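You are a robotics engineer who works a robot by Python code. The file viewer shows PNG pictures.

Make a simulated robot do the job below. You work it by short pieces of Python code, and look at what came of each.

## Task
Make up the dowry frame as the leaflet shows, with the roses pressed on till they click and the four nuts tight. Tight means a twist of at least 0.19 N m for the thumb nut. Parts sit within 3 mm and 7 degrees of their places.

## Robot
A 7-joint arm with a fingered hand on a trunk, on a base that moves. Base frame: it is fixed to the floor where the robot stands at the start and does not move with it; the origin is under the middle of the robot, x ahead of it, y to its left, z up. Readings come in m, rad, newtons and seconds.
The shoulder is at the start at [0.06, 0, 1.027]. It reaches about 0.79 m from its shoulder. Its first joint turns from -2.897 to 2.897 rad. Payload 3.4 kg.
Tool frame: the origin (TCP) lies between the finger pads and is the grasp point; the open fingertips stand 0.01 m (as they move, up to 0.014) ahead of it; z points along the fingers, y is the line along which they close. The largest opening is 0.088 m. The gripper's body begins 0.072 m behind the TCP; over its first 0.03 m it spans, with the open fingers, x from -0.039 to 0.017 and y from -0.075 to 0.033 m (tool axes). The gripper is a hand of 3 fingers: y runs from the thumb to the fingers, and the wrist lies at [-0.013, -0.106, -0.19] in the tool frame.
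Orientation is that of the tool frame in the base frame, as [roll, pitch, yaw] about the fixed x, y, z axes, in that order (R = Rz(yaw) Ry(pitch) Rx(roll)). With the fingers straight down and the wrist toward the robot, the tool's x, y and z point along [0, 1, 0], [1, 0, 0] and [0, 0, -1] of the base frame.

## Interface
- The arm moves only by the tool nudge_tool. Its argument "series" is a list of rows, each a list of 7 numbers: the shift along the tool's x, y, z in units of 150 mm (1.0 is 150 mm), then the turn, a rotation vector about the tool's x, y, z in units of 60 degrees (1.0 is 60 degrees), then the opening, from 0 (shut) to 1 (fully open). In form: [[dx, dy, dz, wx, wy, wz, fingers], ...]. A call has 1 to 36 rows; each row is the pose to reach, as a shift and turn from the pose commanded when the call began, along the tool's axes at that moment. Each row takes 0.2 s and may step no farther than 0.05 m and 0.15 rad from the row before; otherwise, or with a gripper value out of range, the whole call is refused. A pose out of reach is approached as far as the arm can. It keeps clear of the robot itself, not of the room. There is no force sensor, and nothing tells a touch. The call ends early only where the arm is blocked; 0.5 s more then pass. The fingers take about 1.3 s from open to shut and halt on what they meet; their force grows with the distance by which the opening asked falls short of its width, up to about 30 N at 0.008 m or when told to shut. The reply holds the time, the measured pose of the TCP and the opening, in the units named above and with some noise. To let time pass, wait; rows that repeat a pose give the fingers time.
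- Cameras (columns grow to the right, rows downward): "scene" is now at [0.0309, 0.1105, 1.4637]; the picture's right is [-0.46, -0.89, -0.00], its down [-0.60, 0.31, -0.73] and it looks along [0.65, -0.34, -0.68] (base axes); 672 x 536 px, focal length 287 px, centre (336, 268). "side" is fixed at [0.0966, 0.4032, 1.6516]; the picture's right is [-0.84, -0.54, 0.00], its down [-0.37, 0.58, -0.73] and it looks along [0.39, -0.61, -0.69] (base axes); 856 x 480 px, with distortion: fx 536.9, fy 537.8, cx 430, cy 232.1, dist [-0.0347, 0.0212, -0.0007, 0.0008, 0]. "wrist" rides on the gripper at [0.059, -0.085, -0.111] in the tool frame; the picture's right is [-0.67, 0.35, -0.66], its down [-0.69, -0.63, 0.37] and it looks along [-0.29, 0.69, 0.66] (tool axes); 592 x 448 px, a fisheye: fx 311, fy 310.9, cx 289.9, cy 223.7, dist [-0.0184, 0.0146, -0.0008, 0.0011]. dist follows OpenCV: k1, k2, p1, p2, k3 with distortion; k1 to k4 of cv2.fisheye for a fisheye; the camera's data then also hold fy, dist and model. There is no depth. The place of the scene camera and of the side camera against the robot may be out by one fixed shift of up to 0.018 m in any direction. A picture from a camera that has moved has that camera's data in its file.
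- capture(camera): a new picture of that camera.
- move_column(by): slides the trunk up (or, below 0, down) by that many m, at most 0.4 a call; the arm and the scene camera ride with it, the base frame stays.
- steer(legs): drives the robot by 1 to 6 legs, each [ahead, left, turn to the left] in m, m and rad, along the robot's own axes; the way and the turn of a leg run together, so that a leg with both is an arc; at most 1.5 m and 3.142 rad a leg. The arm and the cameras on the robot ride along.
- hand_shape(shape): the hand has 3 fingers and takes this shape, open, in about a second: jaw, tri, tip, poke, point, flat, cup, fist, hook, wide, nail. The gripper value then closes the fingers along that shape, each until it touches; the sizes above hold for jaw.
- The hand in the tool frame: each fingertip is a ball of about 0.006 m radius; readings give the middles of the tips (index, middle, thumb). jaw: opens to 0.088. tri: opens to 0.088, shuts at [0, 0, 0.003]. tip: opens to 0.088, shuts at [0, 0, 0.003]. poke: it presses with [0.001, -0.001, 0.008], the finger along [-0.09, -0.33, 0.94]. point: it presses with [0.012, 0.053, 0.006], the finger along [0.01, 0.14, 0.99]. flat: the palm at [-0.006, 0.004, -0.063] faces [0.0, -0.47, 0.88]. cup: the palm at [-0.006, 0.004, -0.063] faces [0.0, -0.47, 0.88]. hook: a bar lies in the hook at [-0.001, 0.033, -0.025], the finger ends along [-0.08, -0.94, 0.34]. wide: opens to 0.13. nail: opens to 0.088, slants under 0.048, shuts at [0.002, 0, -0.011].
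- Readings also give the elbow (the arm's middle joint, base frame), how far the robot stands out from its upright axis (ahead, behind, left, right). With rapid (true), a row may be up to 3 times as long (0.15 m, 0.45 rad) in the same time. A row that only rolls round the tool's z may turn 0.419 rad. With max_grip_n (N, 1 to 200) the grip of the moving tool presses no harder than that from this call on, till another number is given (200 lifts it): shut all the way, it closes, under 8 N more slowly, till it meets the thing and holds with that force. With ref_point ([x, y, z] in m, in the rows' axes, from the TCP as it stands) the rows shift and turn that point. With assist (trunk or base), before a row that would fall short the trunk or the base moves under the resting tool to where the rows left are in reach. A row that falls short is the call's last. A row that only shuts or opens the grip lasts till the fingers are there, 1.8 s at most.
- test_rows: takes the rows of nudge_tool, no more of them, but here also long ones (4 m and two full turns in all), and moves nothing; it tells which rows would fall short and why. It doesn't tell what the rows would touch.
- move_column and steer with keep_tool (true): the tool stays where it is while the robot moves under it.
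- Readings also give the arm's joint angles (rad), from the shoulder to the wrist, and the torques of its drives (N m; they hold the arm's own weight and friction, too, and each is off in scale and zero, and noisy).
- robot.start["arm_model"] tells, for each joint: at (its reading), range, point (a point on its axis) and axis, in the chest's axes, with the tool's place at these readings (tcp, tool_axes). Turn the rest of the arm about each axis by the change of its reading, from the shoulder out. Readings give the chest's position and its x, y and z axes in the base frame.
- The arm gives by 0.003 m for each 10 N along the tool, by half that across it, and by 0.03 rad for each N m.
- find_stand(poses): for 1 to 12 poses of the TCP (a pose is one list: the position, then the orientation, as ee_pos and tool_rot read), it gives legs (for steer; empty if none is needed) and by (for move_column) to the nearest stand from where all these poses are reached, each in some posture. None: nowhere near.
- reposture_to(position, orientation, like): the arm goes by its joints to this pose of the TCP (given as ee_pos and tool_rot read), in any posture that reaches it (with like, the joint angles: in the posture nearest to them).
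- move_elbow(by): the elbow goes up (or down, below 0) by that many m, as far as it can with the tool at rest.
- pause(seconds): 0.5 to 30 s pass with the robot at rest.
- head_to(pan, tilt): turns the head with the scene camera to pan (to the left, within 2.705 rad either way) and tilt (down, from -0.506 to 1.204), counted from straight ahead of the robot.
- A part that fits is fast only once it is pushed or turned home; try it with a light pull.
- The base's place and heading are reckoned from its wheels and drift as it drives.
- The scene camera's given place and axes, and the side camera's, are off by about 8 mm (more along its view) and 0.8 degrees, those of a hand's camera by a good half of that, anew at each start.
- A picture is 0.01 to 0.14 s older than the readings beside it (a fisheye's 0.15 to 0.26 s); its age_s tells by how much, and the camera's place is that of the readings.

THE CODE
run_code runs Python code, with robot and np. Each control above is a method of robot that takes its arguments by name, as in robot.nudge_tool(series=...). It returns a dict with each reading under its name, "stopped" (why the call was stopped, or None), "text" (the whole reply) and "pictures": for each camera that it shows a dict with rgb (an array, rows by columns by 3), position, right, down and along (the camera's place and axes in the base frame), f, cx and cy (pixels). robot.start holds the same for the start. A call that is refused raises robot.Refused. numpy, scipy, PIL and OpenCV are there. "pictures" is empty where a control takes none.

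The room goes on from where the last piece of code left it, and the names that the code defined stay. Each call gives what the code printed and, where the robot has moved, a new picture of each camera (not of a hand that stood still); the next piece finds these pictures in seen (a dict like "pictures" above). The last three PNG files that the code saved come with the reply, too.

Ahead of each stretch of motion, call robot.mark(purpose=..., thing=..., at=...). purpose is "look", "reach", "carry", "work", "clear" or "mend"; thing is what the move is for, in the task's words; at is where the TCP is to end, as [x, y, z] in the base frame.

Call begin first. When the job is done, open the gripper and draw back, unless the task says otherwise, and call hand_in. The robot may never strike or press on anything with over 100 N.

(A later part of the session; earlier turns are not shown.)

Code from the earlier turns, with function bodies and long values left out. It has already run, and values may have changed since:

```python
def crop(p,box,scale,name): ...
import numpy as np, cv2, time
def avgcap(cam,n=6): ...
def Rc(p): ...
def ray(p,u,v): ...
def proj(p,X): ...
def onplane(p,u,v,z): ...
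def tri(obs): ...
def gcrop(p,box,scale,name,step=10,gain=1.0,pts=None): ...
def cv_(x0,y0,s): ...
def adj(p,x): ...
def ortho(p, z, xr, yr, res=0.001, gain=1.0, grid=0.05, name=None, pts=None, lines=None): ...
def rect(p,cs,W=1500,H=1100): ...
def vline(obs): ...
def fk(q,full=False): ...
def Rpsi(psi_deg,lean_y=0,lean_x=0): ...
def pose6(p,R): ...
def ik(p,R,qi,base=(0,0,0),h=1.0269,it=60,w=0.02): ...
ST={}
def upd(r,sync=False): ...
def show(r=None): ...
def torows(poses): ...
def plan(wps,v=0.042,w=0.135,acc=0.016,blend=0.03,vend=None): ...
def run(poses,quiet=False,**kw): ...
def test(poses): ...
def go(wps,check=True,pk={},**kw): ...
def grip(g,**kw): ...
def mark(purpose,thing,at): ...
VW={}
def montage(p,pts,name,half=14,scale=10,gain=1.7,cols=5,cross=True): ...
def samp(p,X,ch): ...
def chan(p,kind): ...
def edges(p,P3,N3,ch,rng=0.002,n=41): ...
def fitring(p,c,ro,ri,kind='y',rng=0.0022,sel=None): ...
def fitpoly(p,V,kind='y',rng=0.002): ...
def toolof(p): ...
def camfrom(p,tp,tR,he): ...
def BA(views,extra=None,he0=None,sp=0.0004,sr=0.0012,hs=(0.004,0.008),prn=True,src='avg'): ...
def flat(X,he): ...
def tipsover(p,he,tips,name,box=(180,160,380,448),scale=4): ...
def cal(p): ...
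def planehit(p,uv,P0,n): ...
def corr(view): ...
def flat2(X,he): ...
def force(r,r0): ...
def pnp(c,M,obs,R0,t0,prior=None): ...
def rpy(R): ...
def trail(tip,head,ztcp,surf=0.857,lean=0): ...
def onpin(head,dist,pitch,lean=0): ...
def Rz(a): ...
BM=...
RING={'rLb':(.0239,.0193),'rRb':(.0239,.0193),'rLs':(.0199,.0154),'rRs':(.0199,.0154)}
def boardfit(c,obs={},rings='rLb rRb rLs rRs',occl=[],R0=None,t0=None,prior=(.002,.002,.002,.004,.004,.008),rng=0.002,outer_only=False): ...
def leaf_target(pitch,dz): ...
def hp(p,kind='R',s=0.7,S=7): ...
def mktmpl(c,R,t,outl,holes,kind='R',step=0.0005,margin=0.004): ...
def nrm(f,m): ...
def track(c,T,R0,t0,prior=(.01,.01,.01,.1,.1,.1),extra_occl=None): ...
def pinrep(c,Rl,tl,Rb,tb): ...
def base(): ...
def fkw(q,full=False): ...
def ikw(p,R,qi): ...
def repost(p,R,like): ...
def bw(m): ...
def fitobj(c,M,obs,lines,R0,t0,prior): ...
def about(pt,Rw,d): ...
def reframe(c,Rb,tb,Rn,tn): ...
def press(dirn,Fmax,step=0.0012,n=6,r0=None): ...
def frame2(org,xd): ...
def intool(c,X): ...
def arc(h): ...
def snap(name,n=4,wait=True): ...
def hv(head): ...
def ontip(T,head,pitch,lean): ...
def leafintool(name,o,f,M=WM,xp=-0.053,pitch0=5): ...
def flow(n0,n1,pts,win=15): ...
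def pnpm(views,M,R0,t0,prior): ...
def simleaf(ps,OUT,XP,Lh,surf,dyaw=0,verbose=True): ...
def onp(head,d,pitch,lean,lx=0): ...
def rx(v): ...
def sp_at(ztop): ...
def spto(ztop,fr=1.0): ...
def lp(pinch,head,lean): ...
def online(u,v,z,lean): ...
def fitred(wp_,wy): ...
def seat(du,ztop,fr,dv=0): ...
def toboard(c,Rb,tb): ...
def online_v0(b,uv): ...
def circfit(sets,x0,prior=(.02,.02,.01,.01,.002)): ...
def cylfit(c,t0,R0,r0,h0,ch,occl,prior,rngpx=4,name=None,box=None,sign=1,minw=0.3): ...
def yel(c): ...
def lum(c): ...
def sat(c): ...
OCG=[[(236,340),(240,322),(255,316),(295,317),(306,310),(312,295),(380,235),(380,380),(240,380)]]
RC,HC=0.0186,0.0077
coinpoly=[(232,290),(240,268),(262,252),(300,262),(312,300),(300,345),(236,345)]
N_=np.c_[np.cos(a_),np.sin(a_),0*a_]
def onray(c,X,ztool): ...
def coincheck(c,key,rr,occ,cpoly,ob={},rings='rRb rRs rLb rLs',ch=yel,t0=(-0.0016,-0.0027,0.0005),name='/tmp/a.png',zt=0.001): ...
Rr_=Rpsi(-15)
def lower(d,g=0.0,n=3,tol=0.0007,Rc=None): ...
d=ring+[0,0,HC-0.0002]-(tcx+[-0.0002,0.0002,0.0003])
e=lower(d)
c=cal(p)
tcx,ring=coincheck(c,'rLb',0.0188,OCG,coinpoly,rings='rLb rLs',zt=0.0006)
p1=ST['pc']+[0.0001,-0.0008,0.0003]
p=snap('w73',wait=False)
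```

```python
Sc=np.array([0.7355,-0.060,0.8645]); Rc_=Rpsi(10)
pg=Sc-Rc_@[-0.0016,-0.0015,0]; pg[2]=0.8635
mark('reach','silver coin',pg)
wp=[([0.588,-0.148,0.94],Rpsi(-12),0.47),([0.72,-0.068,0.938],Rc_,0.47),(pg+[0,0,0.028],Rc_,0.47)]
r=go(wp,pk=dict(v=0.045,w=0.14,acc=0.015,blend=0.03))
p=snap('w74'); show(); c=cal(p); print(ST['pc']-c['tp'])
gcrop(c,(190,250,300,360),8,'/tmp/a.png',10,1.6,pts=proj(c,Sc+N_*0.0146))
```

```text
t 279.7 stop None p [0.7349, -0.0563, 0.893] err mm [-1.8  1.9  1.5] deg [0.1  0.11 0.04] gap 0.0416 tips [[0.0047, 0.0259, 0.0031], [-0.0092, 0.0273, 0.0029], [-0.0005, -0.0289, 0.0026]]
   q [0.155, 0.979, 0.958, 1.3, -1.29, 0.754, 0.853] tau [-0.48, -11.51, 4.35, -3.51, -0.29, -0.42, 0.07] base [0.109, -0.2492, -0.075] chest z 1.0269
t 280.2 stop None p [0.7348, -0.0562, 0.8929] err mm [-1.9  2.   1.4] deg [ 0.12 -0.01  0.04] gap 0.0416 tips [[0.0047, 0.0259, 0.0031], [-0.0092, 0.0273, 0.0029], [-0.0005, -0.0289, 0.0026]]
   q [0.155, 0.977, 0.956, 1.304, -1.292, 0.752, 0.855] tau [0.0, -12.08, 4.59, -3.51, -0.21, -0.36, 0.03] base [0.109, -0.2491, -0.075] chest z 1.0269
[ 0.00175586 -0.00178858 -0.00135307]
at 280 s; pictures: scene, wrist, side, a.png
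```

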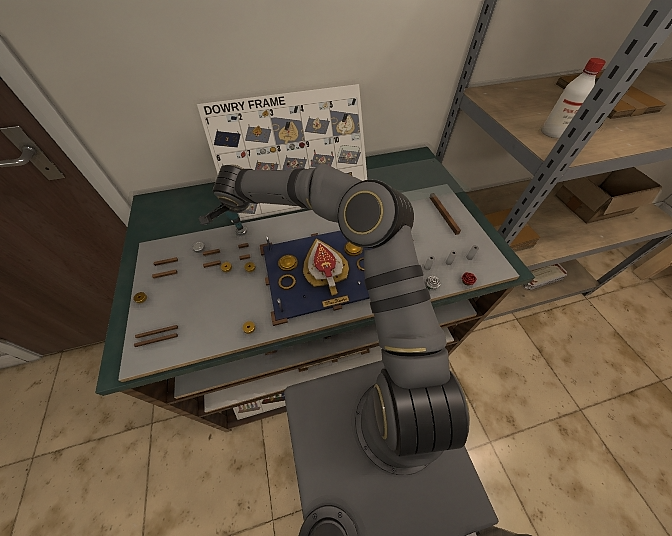

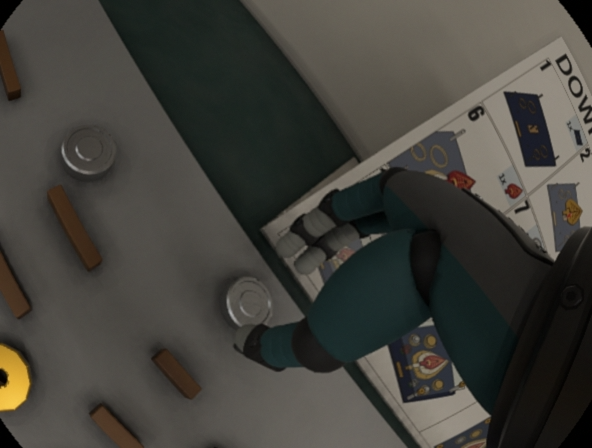

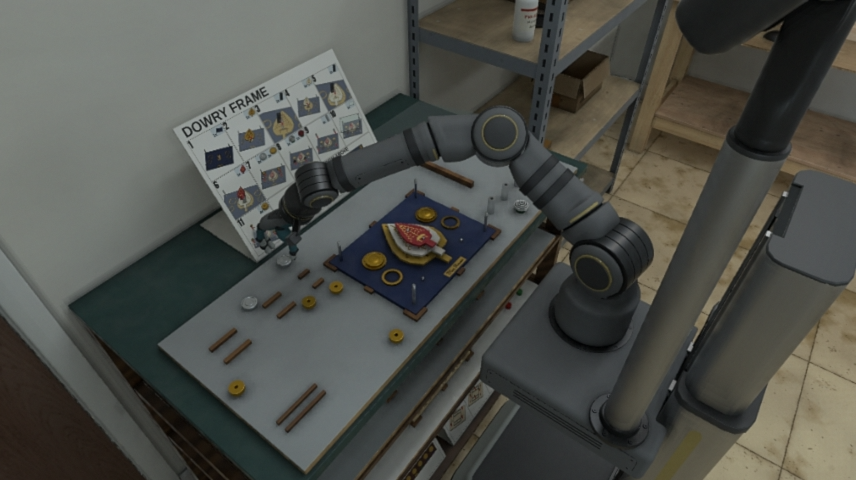

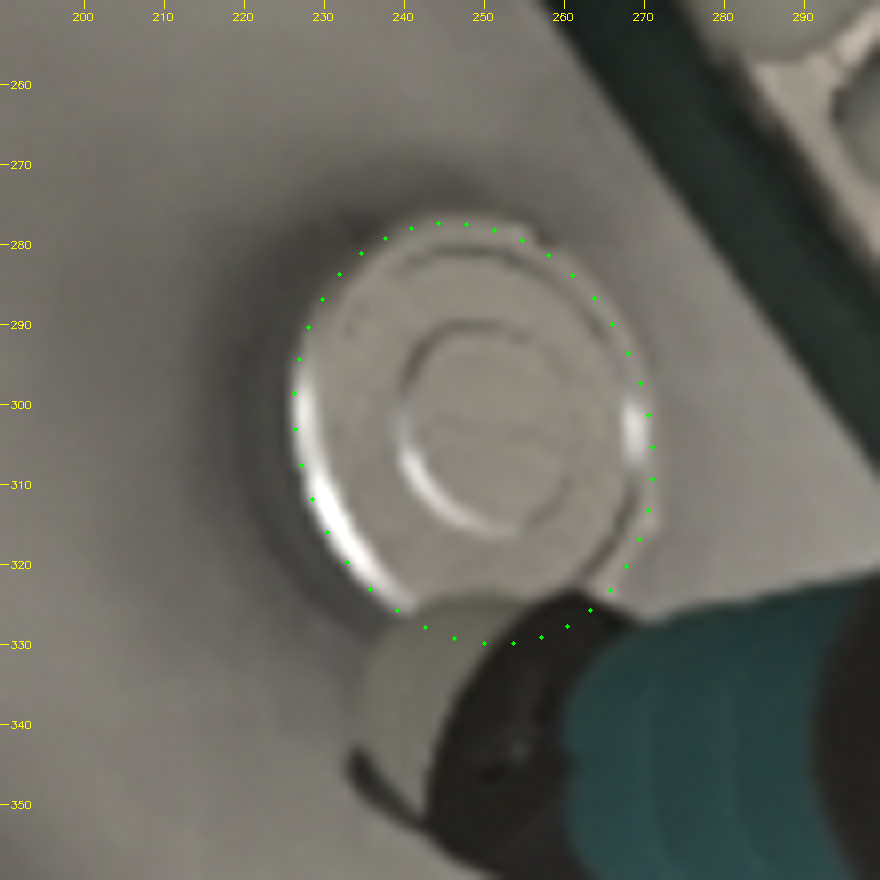

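```python
def lum(c): return c['f32'].mean(2)
tc,_,rs_,_=cylfit(c,Sc,np.eye(3),0.0148,0.0,lum(c),[[(232,350),(236,328),(248,321),(270,321),(270,380)]],(.003,.003,.0002,1e-4,1e-4,.001,.00001),rngpx=1.5)
dpx=ST['pc']-c['tp']
pg=tc-Rc_@[-0.0016,-0.0015,0]+dpx*[.6,.6,1]; pg[2]=0.8645+0.0012+min(dpx[2],-0.002); print(pg)
r0=ST['r']
r=go([(pg,Rc_,0.47)],pk=dict(v=0.014,acc=0.008)); print(force(r,r0))
r=grip(0.0,max_grip_n=7)
Rr_=Rpsi(-45); ring=bw(BM['rLs'])+[0,-0.001,0]; tct=np.array([-0.0015,-0.003,0.0008])
ph=ring+[0,0,HC+0.006]-Rr_@tct+[0,0,-0.002]
mark('carry','silver coin',ph-[0,0,0.006])
p0=ST['pc'].copy()
wp=[(p0+[0,0,0.015],Rc_,0.0,0.011),(p0+[-0.015,0,0.06],Rpsi(5),0.0),([0.63,-0.075,0.936],Rpsi(-20),0.0),(ph+[0.008,0.004,0.035],Rr_,0.0),(ph,Rr_,0.0,0.012)]
r=go(wp,pk=dict(v=0.035,w=0.13,acc=0.011,blend=0.025))
p=snap('w75'); show(); c=cal(p)
gcrop(c,(190,230,330,370),7,'/tmp/a.png',10,1.6)
```

```text
cyl [ 0.7359 -0.0603  0.8645] tilt [ 0. -0.] r,h [15.  0.] n 65 med px 0.07
[ 0.73812124 -0.05951018  0.8637    ]
t 281.5 stop None p [0.7367, -0.0586, 0.8654] err mm [-1.4  0.9  1.7] deg [ 0.12 -0.01  0.04] gap 0.0416 tips [[0.0047, 0.0259, 0.0031], [-0.0092, 0.0273, 0.0029], [-0.0005, -0.0289, 0.0026]]
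   q [0.136, 1.014, 0.908, 1.304, -1.328, 0.702, 0.892] tau [0.15, -12.15, 4.2, -3.29, -0.31, -0.43, 0.08] base [0.109, -0.2492, -0.075] chest z 1.0269
[-1.28852328 -0.30847987  1.28198979]
t 282.8 stop None p [0.7365, -0.0589, 0.865] err mm [-1.6  0.6  1.3] deg [ 0.12 -0.01  0.04] gap 0.0257 tips [[0.0052, 0.0171, 0.0027], [-0.0092, 0.0162, 0.0027], [-0.0001, -0.0211, 0.0021]]
   q [0.136, 1.014, 0.908, 1.307, -1.33, 0.7, 0.894] tau [-0.19, -11.5, 4.45, -3.52, -0.19, -0.31, 0.0] base [0.109, -0.2492, -0.075] chest z 1.0269
t 286.3 stop None p [0.5278, -0.1393, 0.8846] err mm [ 0.6 -0.8  2. ] deg [-0.15 -0.06  0.26] gap 0.0241 tips [[0.0052, 0.0171, 0.0027], [-0.0092, 0.0162, 0.0027], [-0.0004, -0.0199, 0.0019]]
   q [0.176, 0.33, 0.892, 2.161, -1.14, 1.026, 2.145] tau [-0.02, -5.78, 1.44, -3.45, -0.45, 0.13, 0.06] base [0.109, -0.2492, -0.075] chest z 1.0265
t 286.8 stop None p [0.5278, -0.1393, 0.8846] err mm [ 0.6 -0.8  2. ] deg [-0.15 -0.06  0.26] gap 0.0241 tips [[0.0052, 0.0171, 0.0027], [-0.0092, 0.0162, 0.0027], [-0.0004, -0.0199, 0.0019]]
   q [0.176, 0.33, 0.892, 2.161, -1.14, 1.026, 2.145] tau [-0.08, -6.33, 1.68, -3.79, -0.37, 0.24, 0.01] base [0.109, -0.2492, -0.075] chest z 1.0265
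at 287 s; pictures: scene, wrist, side, a.png
```

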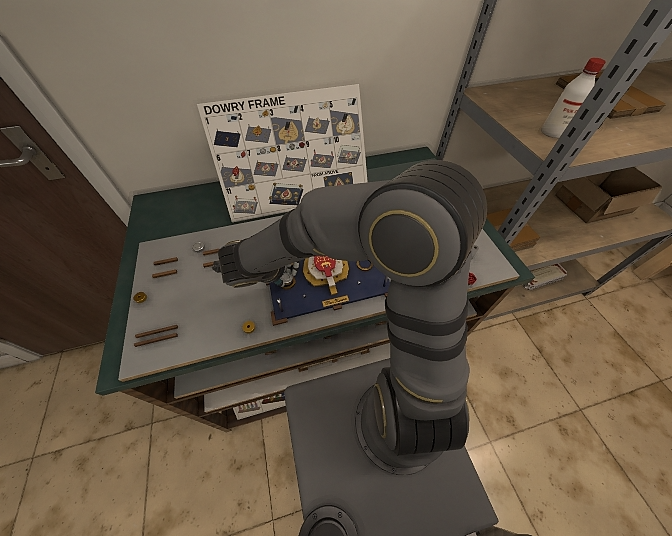

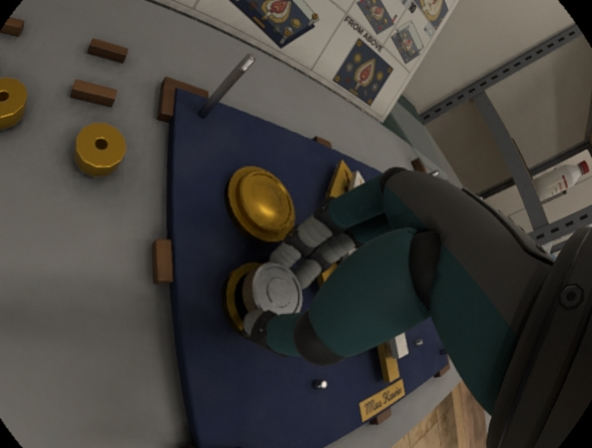

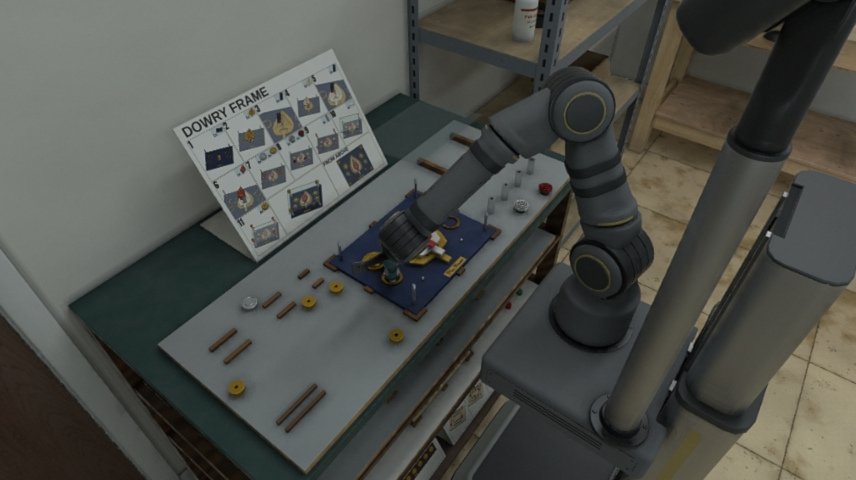

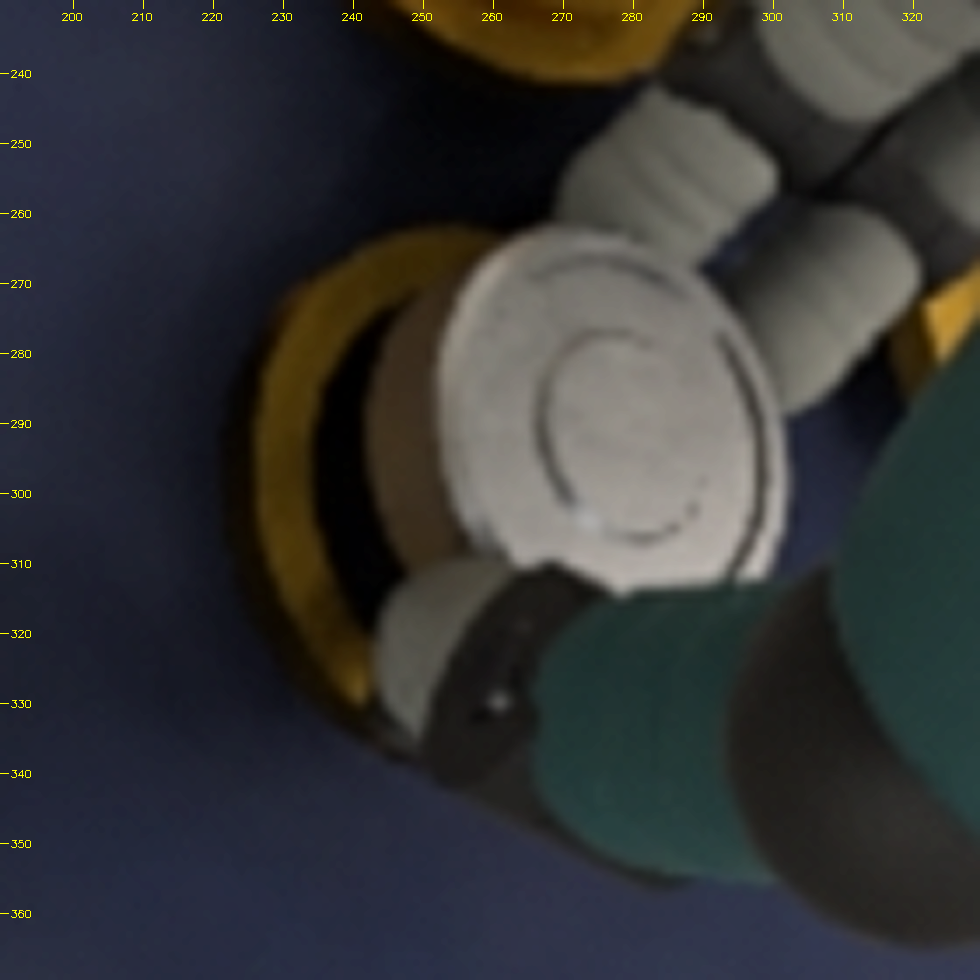

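```python
OCS=[[(242,335),(246,312),(256,307),(280,309),(300,311),(310,305),(380,235),(380,380),(240,380)]]
spoly=[(240,290),(250,266),(270,258),(300,268),(308,300),(300,340),(244,340)]
def coincheck(c,key,rr,occ,cpoly,ob={},rings='rRb rRs rLb rLs',ch=yel,t0=(-0.0016,-0.0027,0.0005),name='/tmp/a.png',zt=0.001,extra=[]):
    tc,_,_,_=cylfit(c,c['tp']+c['tR']@np.array(t0),c['tR']@np.diag([1.,-1,-1]),rr,0.0,ch(c),occ,(.003,.003,.003,.003,.003,.00005,.00001),rngpx=2)
    tcx=onray(c,tc,zt); Rb,tb=boardfit(c,ob,rings,[cpoly]+extra); ring=Rb@BM[key]+tb
    print('in tool',np.round(intool(c,tc)*1e3,1),'coin top - ring mm',np.round((tcx-ring)*1e3,1),'by size',np.round((tc-ring)*1e3,1))
    gcrop(c,(190,160,330,370),5,name,10,1.8,pts=proj(c,np.vstack([Rb@BM[k]+tb+N_*r_ for k in rings.split() for r_ in RING[k]]+[tc+N_*rr])))
    return tcx,ring
tcx,ring=coincheck(c,'rLs',0.0149,OCS,spoly,{'stL':(322,383.5)},rings='rLs',ch=lum,zt=0.0006)
```

```text
cyl [ 0.5251 -0.138   0.8849] tilt [0. 0.] r,h [14.9  0. ] n 52 med px 0.11
board shift [-0.3 -0.7  1.5  0.5  0.1 -0.3] edge pts 23 med px 0.1 {'stL': [-0.0, -0.0]}
in tool [-0.8 -2.1 -0.5] coin top - ring mm [ 1.5 -1.9 12.1] by size [ 1.3 -0.9 13.2]
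at 287 s; pictures: a.png
```

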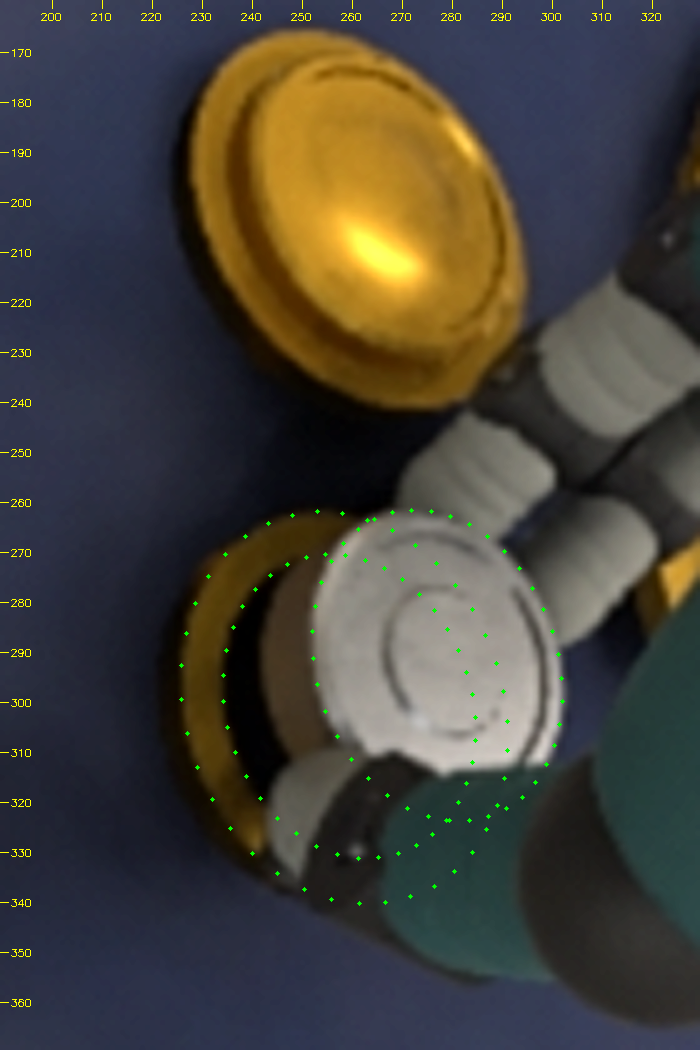

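```python
Rb,tb=boardfit(c,{'stL':(322,383.5),'BLb':(203.5,113.5),'np4':(359.5,403),'np3':(405,395)} if False else {'stL':(322,383.5),'BLb':(203.5,113.5)},'rLs',[spoly])
ring=Rb@BM['rLs']+tb; d=ring+[0,0,HC+0.0005]-(tcx+[0,0.0003,0.0003]); print(d)
e=lower(d,tol=1)
p=snap('w76'); show(); c=cal(p)
tcx,ring=coincheck(c,'rLs',0.0149,OCS,spoly,{},rings='rLs',ch=lum,zt=0.0003)
gcrop(c,(210,240,320,350),9,'/tmp/b.png',10,2.0)
```

```text
board shift [-0.4 -0.4  2.4 -0.4 -8.9 -2.2] edge pts 23 med px 0.21 {'stL': [-0.2, 0.2], 'BLb': [-0.2, 0.1]}
[-0.00142351  0.00192564 -0.00343553]
miss mm [ 0.4 -0.4  0.5] F [-0.5  0.2  0. ]
t 288.2 stop None p [0.526, -0.1369, 0.8806] err mm [ 0.2 -0.3  1.4] deg [-0.15 -0.06  0.26] gap 0.0244 tips [[0.0052, 0.0171, 0.0027], [-0.0092, 0.0162, 0.0027], [-0.0008, -0.02, 0.0016]]
   q [0.192, 0.354, 0.918, 2.162, -1.164, 1.042, 2.169] tau [-0.13, -6.23, 1.81, -3.67, -0.37, 0.25, 0.02] base [0.109, -0.2492, -0.075] chest z 1.0267
cyl [ 0.5236 -0.136   0.8808] tilt [0. 0.] r,h [14.9  0. ] n 51 med px 0.09
board shift [ 0.1 -0.7  0.4  0.2  0.  -0.1] edge pts 14 med px 0.13 {}
in tool [-1.4 -1.8 -0. ] coin top - ring mm [-0.5  0.8  9.9] by size [-0.6  1.1 10.3]
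at 288 s; pictures: scene, wrist, side, a.png, b.png
```

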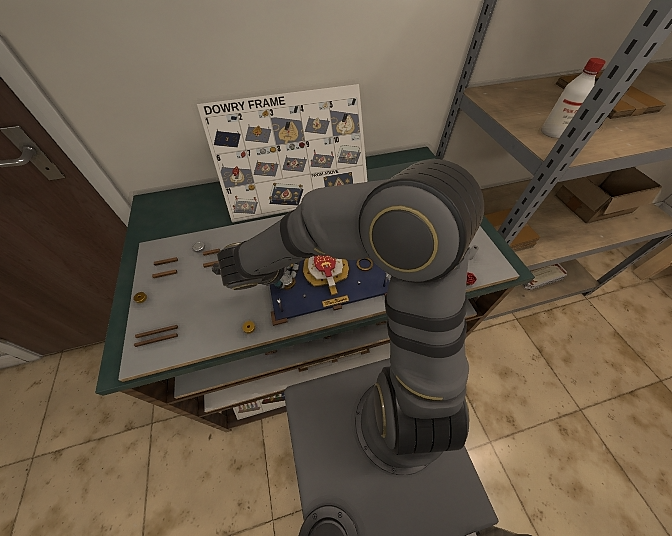

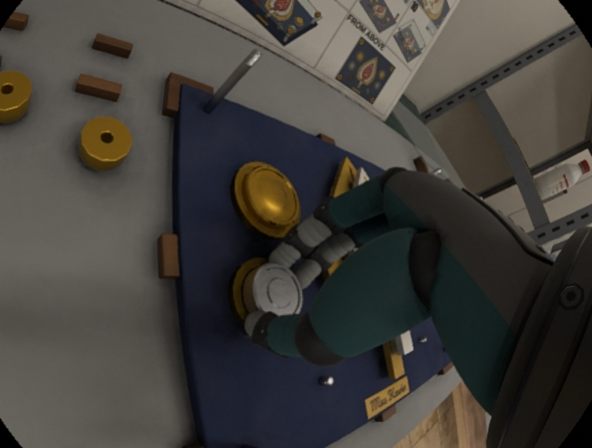

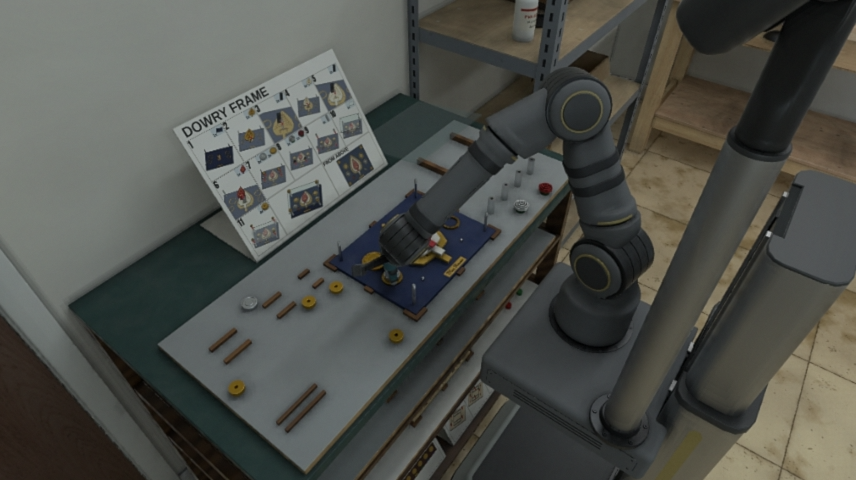

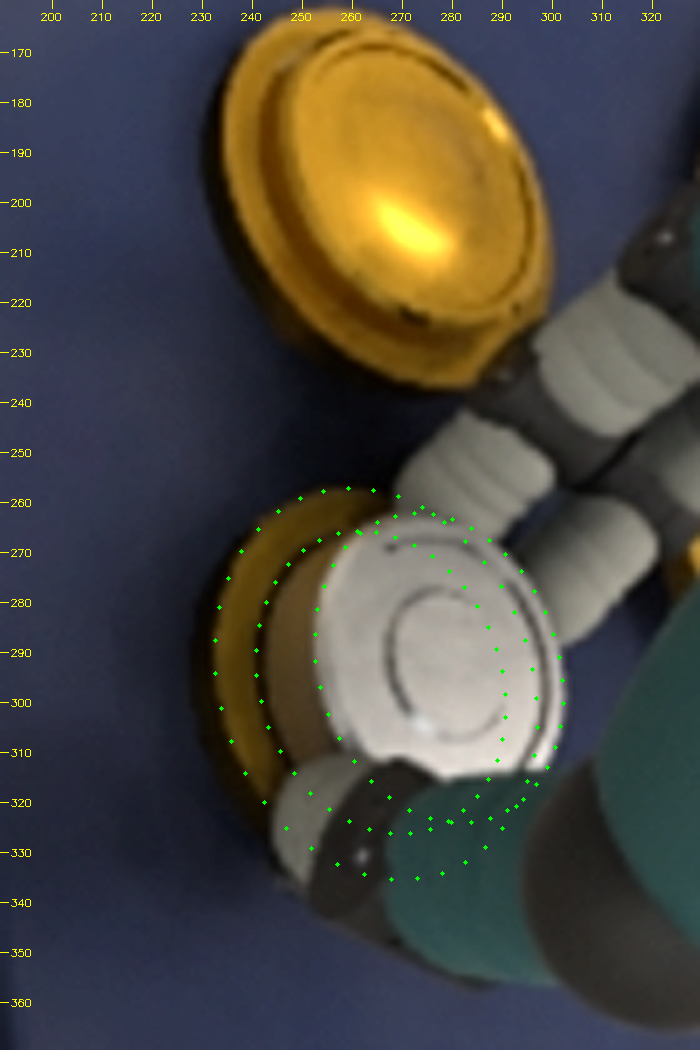

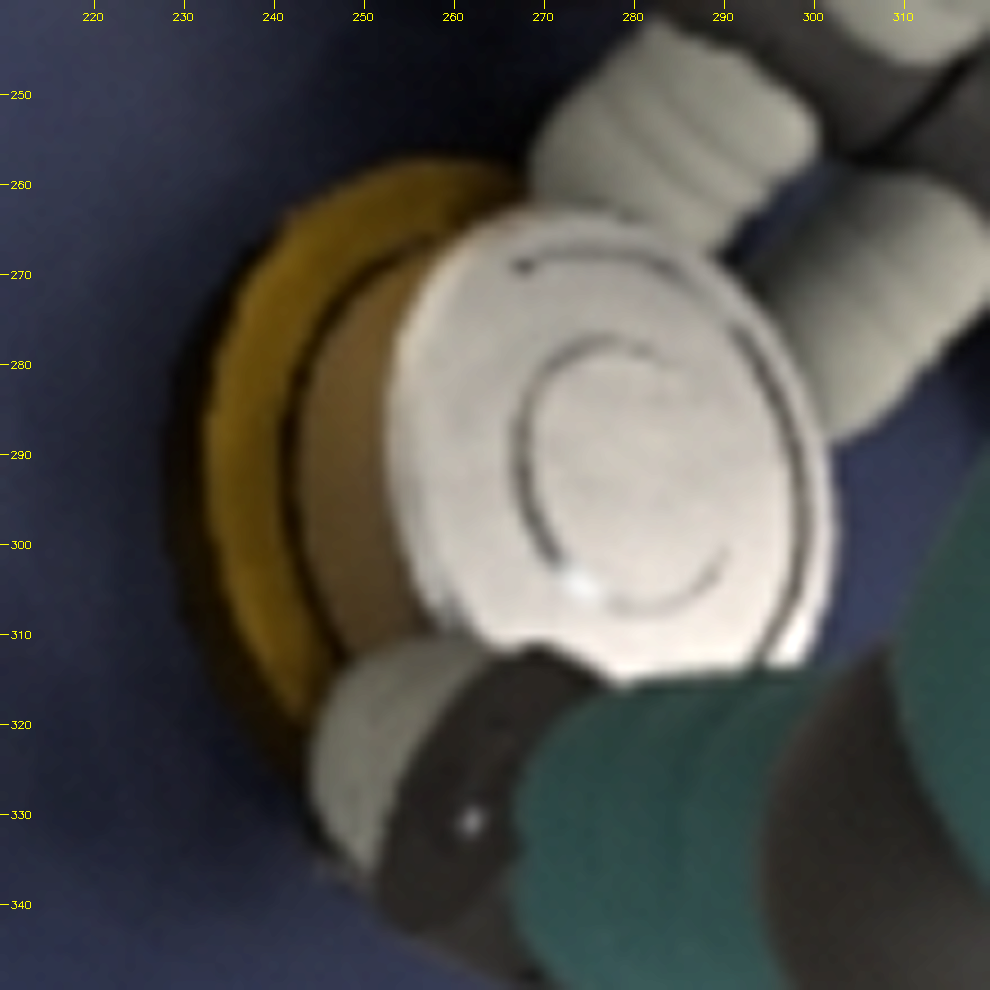

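```python
p1=ST['pc']+[0.0003,-0.0005,-0.0016]
r0=ST['r']; r=run([(p1,Rr_,0.0)],quiet=True); print(force(r,r0),ST['p'])
mark('clear','silver coin',p1+[0,0,0.03])
r=run([(p1,Rr_,0.42),(p1+[0,0,0.004],Rr_,0.44),(p1+[0,0,0.015],Rr_,0.47),(p1+[0,0,0.03],Rr_,0.47)])
p=snap('w77',wait=False); gcrop(p,(170,240,330,380),6,'/tmp/a.png',20,1.8)
```

```text
[-0.9613533  -0.13036464  3.22508526] [ 0.5265 -0.1368  0.88  ]
t 290.7 stop None p [0.5261, -0.1371, 0.9072] err mm [-0.  -0.  -0.4] deg [-0.15 -0.06  0.26] gap 0.0411 tips [[0.0054, 0.0249, 0.0033], [-0.0101, 0.0269, 0.003], [-0.0003, -0.0271, 0.0015]]
   q [0.236, 0.262, 0.956, 2.142, -1.056, 1.044, 2.059] tau [0.17, -5.88, 1.66, -4.2, -0.3, 0.27, -0.01] base [0.109, -0.2492, -0.075] chest z 1.0267
at 291 s; pictures: scene, wrist, side, a.png
```

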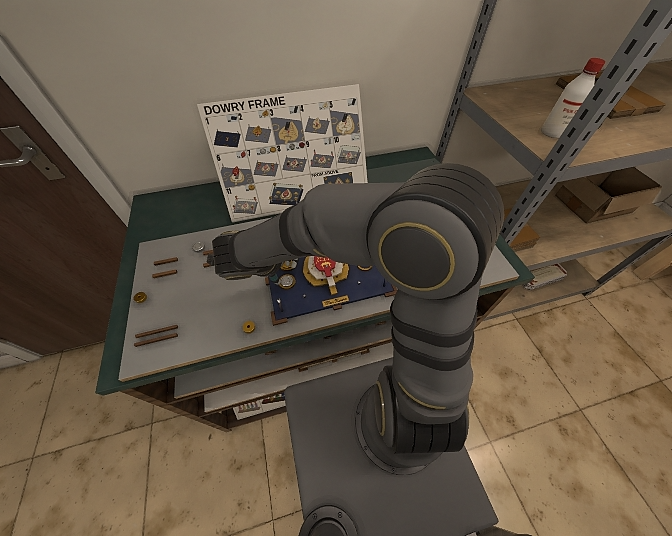

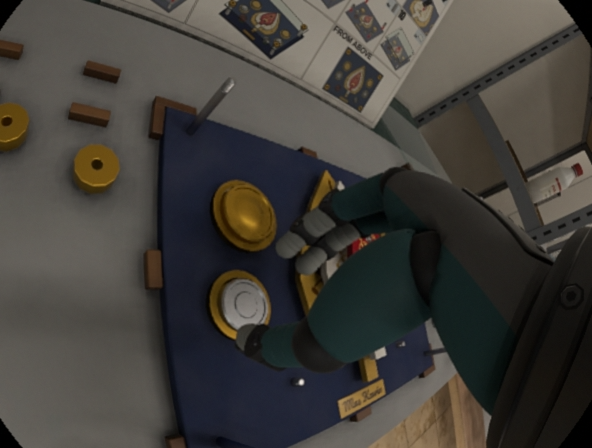

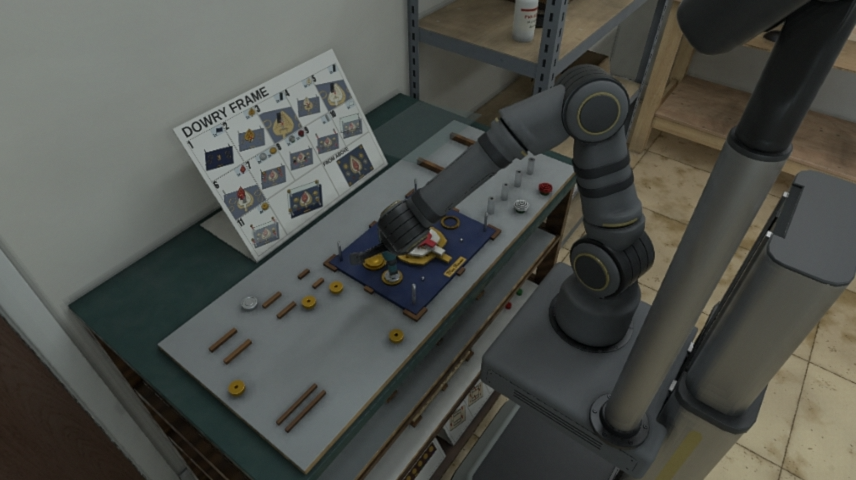

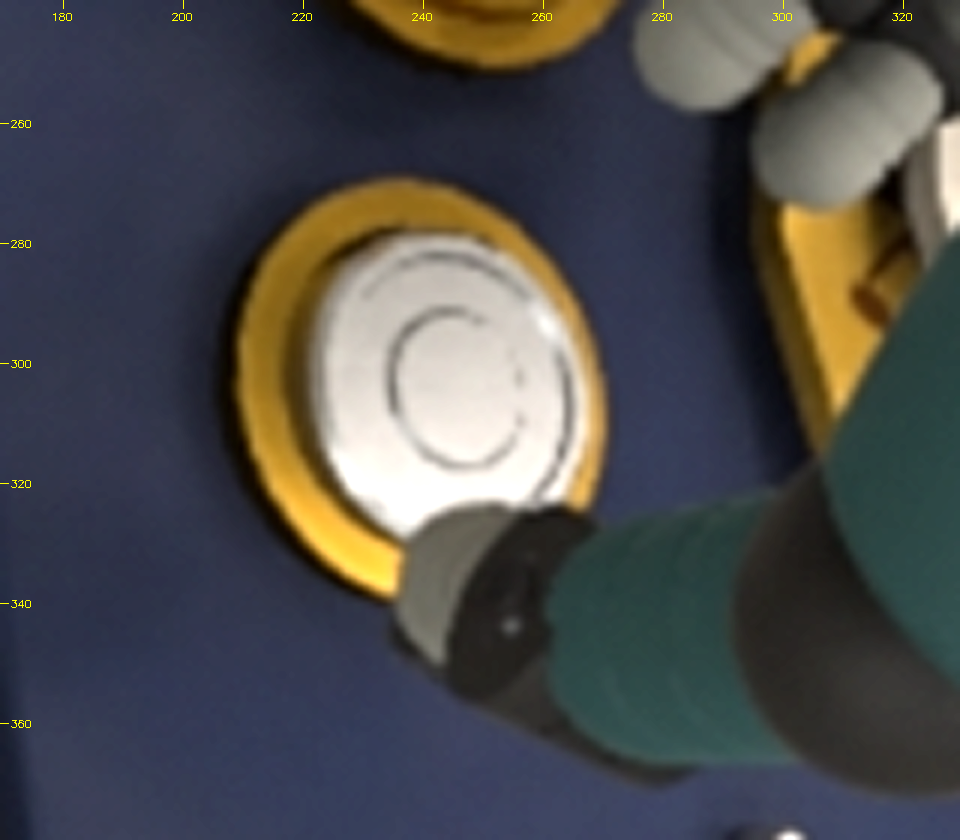

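```python
for nm in ('w70','w74'):
    c=cal(VW[nm]); tc,_,_,_=cylfit(c,np.array([0.713,0.056,0.8645]),np.eye(3),0.0149,0.0,lum(c),[],(.004,.004,.0002,1e-4,1e-4,.0001,.00001),rngpx=2)
Sc=tc.copy(); Rc_=Rpsi(-8)
pg=Sc-Rc_@[-0.0016,-0.0015,0]; pg[2]=0.8635
mark('reach','silver coin',pg)
wp=[([0.54,-0.11,0.93],Rpsi(-42),0.47),([0.69,0.035,0.92],Rc_,0.47),(pg+[0,0,0.028],Rc_,0.47)]
r=go(wp,pk=dict(v=0.045,w=0.14,acc=0.015,blend=0.03))
p=snap('w78'); show(); c=cal(p); print(ST['pc']-c['tp'])
tc,_,rs_,_=cylfit(c,Sc,np.eye(3),0.0149,0.0,lum(c),[[(232,350),(236,328),(248,321),(270,321),(270,380)]],(.003,.003,.0002,1e-4,1e-4,.0002,.00001),rngpx=2,name='/tmp/a.png')
```

```text
cyl [0.7126 0.055  0.8645] tilt [ 0. -0.] r,h [14.8  0. ] n 93 med px 0.2
cyl [0.7135 0.0557 0.8645] tilt [-0.  0.] r,h [14.8  0. ] n 65 med px 0.11
t 293.0 stop None p [0.7164, 0.0585, 0.8931] err mm [1.2 1.4 1.6] deg [-0.29  0.01 -0.18] gap 0.0411 tips [[0.0054, 0.0249, 0.0033], [-0.0101, 0.0269, 0.003], [-0.0003, -0.0271, 0.0015]]
   q [-0.339, 1.117, 0.822, 0.892, -1.358, 1.091, 1.244] tau [-0.29, -13.51, 3.01, -3.44, -0.47, -0.27, 0.06] base [0.109, -0.2492, -0.075] chest z 1.0282
t 293.5 stop None p [0.7163, 0.0587, 0.893] err mm [1.1 1.6 1.5] deg [-0.17 -0.01 -0.18] gap 0.0411 tips [[0.0054, 0.0249, 0.0033], [-0.0101, 0.0269, 0.003], [-0.0003, -0.0271, 0.0015]]
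   q [-0.339, 1.115, 0.82, 0.895, -1.36, 1.087, 1.248] tau [-0.01, -13.89, 3.3, -3.52, -0.42, -0.23, 0.06] base [0.109, -0.2492, -0.075] chest z 1.0282
[-0.00124883 -0.00065935 -0.00139226]
cyl [0.7125 0.0551 0.8645] tilt [-0. -0.] r,h [14.9  0. ] n 64 med px 0.13
at 294 s; pictures: scene, wrist, side, a.png
```

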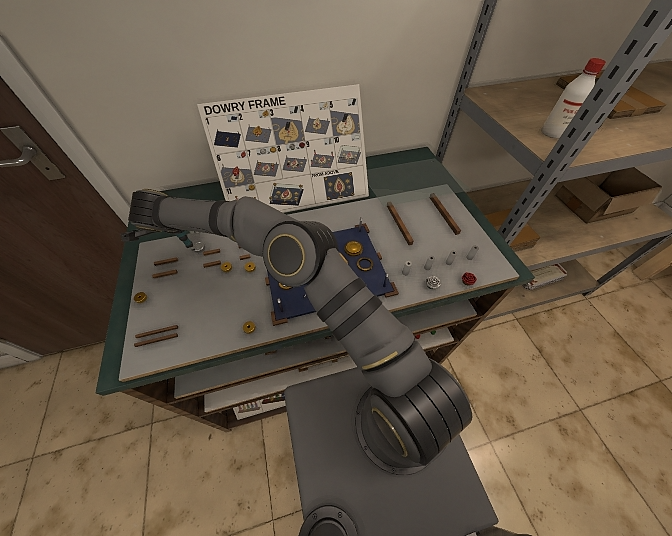

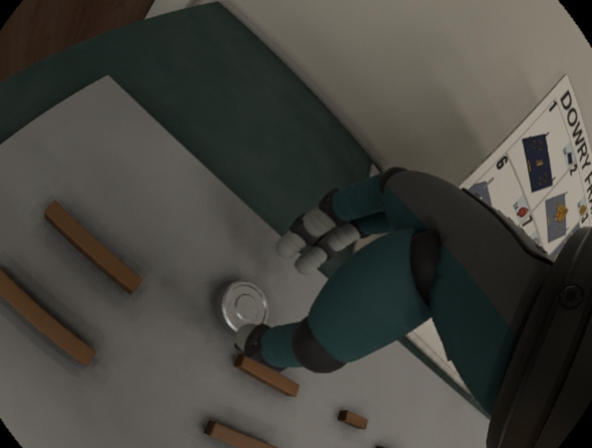

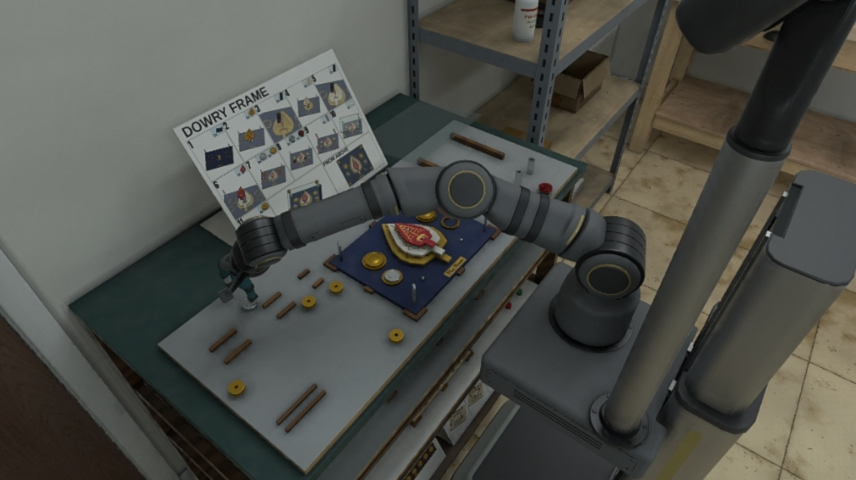

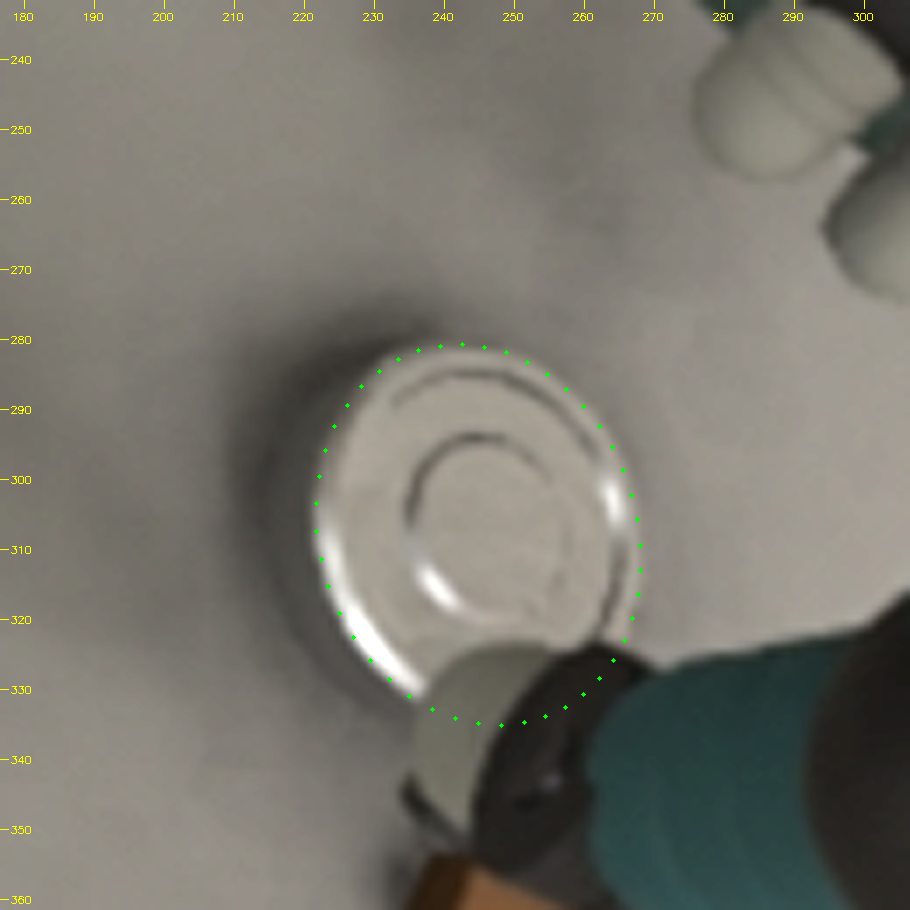

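```python
dpx=ST['pc']-c['tp']
pg=tc-Rc_@[-0.0016,-0.0015,0]+dpx*[.6,.6,1]; pg[2]=0.8645+0.0012+min(dpx[2],-0.002); print(pg)
r0=ST['r']
r=go([(pg,Rc_,0.47)],pk=dict(v=0.014,acc=0.008)); print(force(r,r0))
r=grip(0.0,max_grip_n=7)
Rr_=Rpsi(45); ring=bw(BM['rRs'])+[0,-0.002,0]; tct=np.array([-0.0014,-0.002,0.0003])
ph=ring+[0,0,HC+0.004]-Rr_@tct+[0,0,-0.002]
mark('carry','silver coin',ph-[0,0,0.004])
p0=ST['pc'].copy()
wp=[(p0+[0,0,0.015],Rc_,0.0,0.011),(p0+[-0.02,-0.03,0.065],Rpsi(-3),0.0),([0.60,-0.15,0.938],Rpsi(22),0.0),(ph+[0.008,0.015,0.048],Rr_,0.0),(ph,Rr_,0.0,0.012)]
r=go(wp,pk=dict(v=0.04,w=0.13,acc=0.011,blend=0.025))
p=snap('w79'); show(); c=cal(p)
gcrop(c,(60,60,330,400),3,'/tmp/b.png',20,1.6)
tcx,ring=coincheck(c,'rRs',0.0149,OCS,spoly,{},rings='rRs',ch=lum,zt=0.0003)
```

```text
[0.71342672 0.05610702 0.8637    ]
t 294.8 stop None p [0.7151, 0.0565, 0.8652] err mm [1.7 0.4 1.5] deg [-0.17 -0.01 -0.18] gap 0.0411 tips [[0.0054, 0.0249, 0.0033], [-0.0101, 0.0269, 0.003], [-0.0003, -0.0271, 0.0015]]
   q [-0.318, 1.154, 0.834, 0.942, -1.424, 1.056, 1.309] tau [0.19, -13.24, 3.75, -3.9, -0.45, -0.1, 0.04] base [0.109, -0.2492, -0.075] chest z 1.0286
[ 0.32904133  0.54626989 -0.51691814]
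t 296.2 stop None p [0.7151, 0.0565, 0.8654] err mm [1.7 0.4 1.7] deg [-0.17 -0.01 -0.18] gap 0.0243 tips [[0.0053, 0.0169, 0.0052], [-0.0104, 0.0186, 0.0039], [0.0001, -0.0191, 0.0019]]
   q [-0.318, 1.154, 0.834, 0.942, -1.424, 1.056, 1.309] tau [-0.1, -13.39, 3.45, -3.55, -0.4, -0.19, 0.03] base [0.109, -0.2492, -0.075] chest z 1.0286
t 300.9 stop None p [0.5109, -0.3325, 0.882] err mm [-0.4 -0.9  1.9] deg [ 0.1  -0.11 -0.18] gap 0.0224 tips [[0.0053, 0.0176, 0.0038], [-0.0109, 0.0165, 0.003], [0.0001, -0.0191, 0.0019]]
   q [1.714, 1.276, 1.613, 2.19, -0.991, 0.85, -0.532] tau [0.04, -6.95, 6.28, -1.14, 0.19, -0.43, 0.07] base [0.109, -0.2492, -0.075] chest z 1.0276
t 301.4 stop None p [0.5104, -0.3325, 0.8818] err mm [-0.9 -0.9  1.7] deg [ 0.1  -0.11 -0.18] gap 0.0224 tips [[0.0053, 0.0176, 0.0038], [-0.0109, 0.0165, 0.003], [0.0001, -0.0191, 0.0019]]
   q [1.716, 1.276, 1.613, 2.192, -0.991, 0.848, -0.532] tau [-0.15, -6.55, 6.23, -1.37, 0.21, -0.4, 0.03] base [0.109, -0.2492, -0.075] chest z 1.0276
cyl [ 0.5111 -0.3345  0.8807] tilt [0. 0.] r,h [14.9  0. ] n 52 med px 0.11
board shift [ 0.5 -2.7  0.1 -0.   0.   1.2] edge pts 12 med px 0.08 {}
in tool [-1.9 -1.7  0.7] coin top - ring mm [-0.7  0.2 10.8] by size [-0.4  0.3 10.4]
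at 301 s; pictures: scene, wrist, side, b.png, a.png
```

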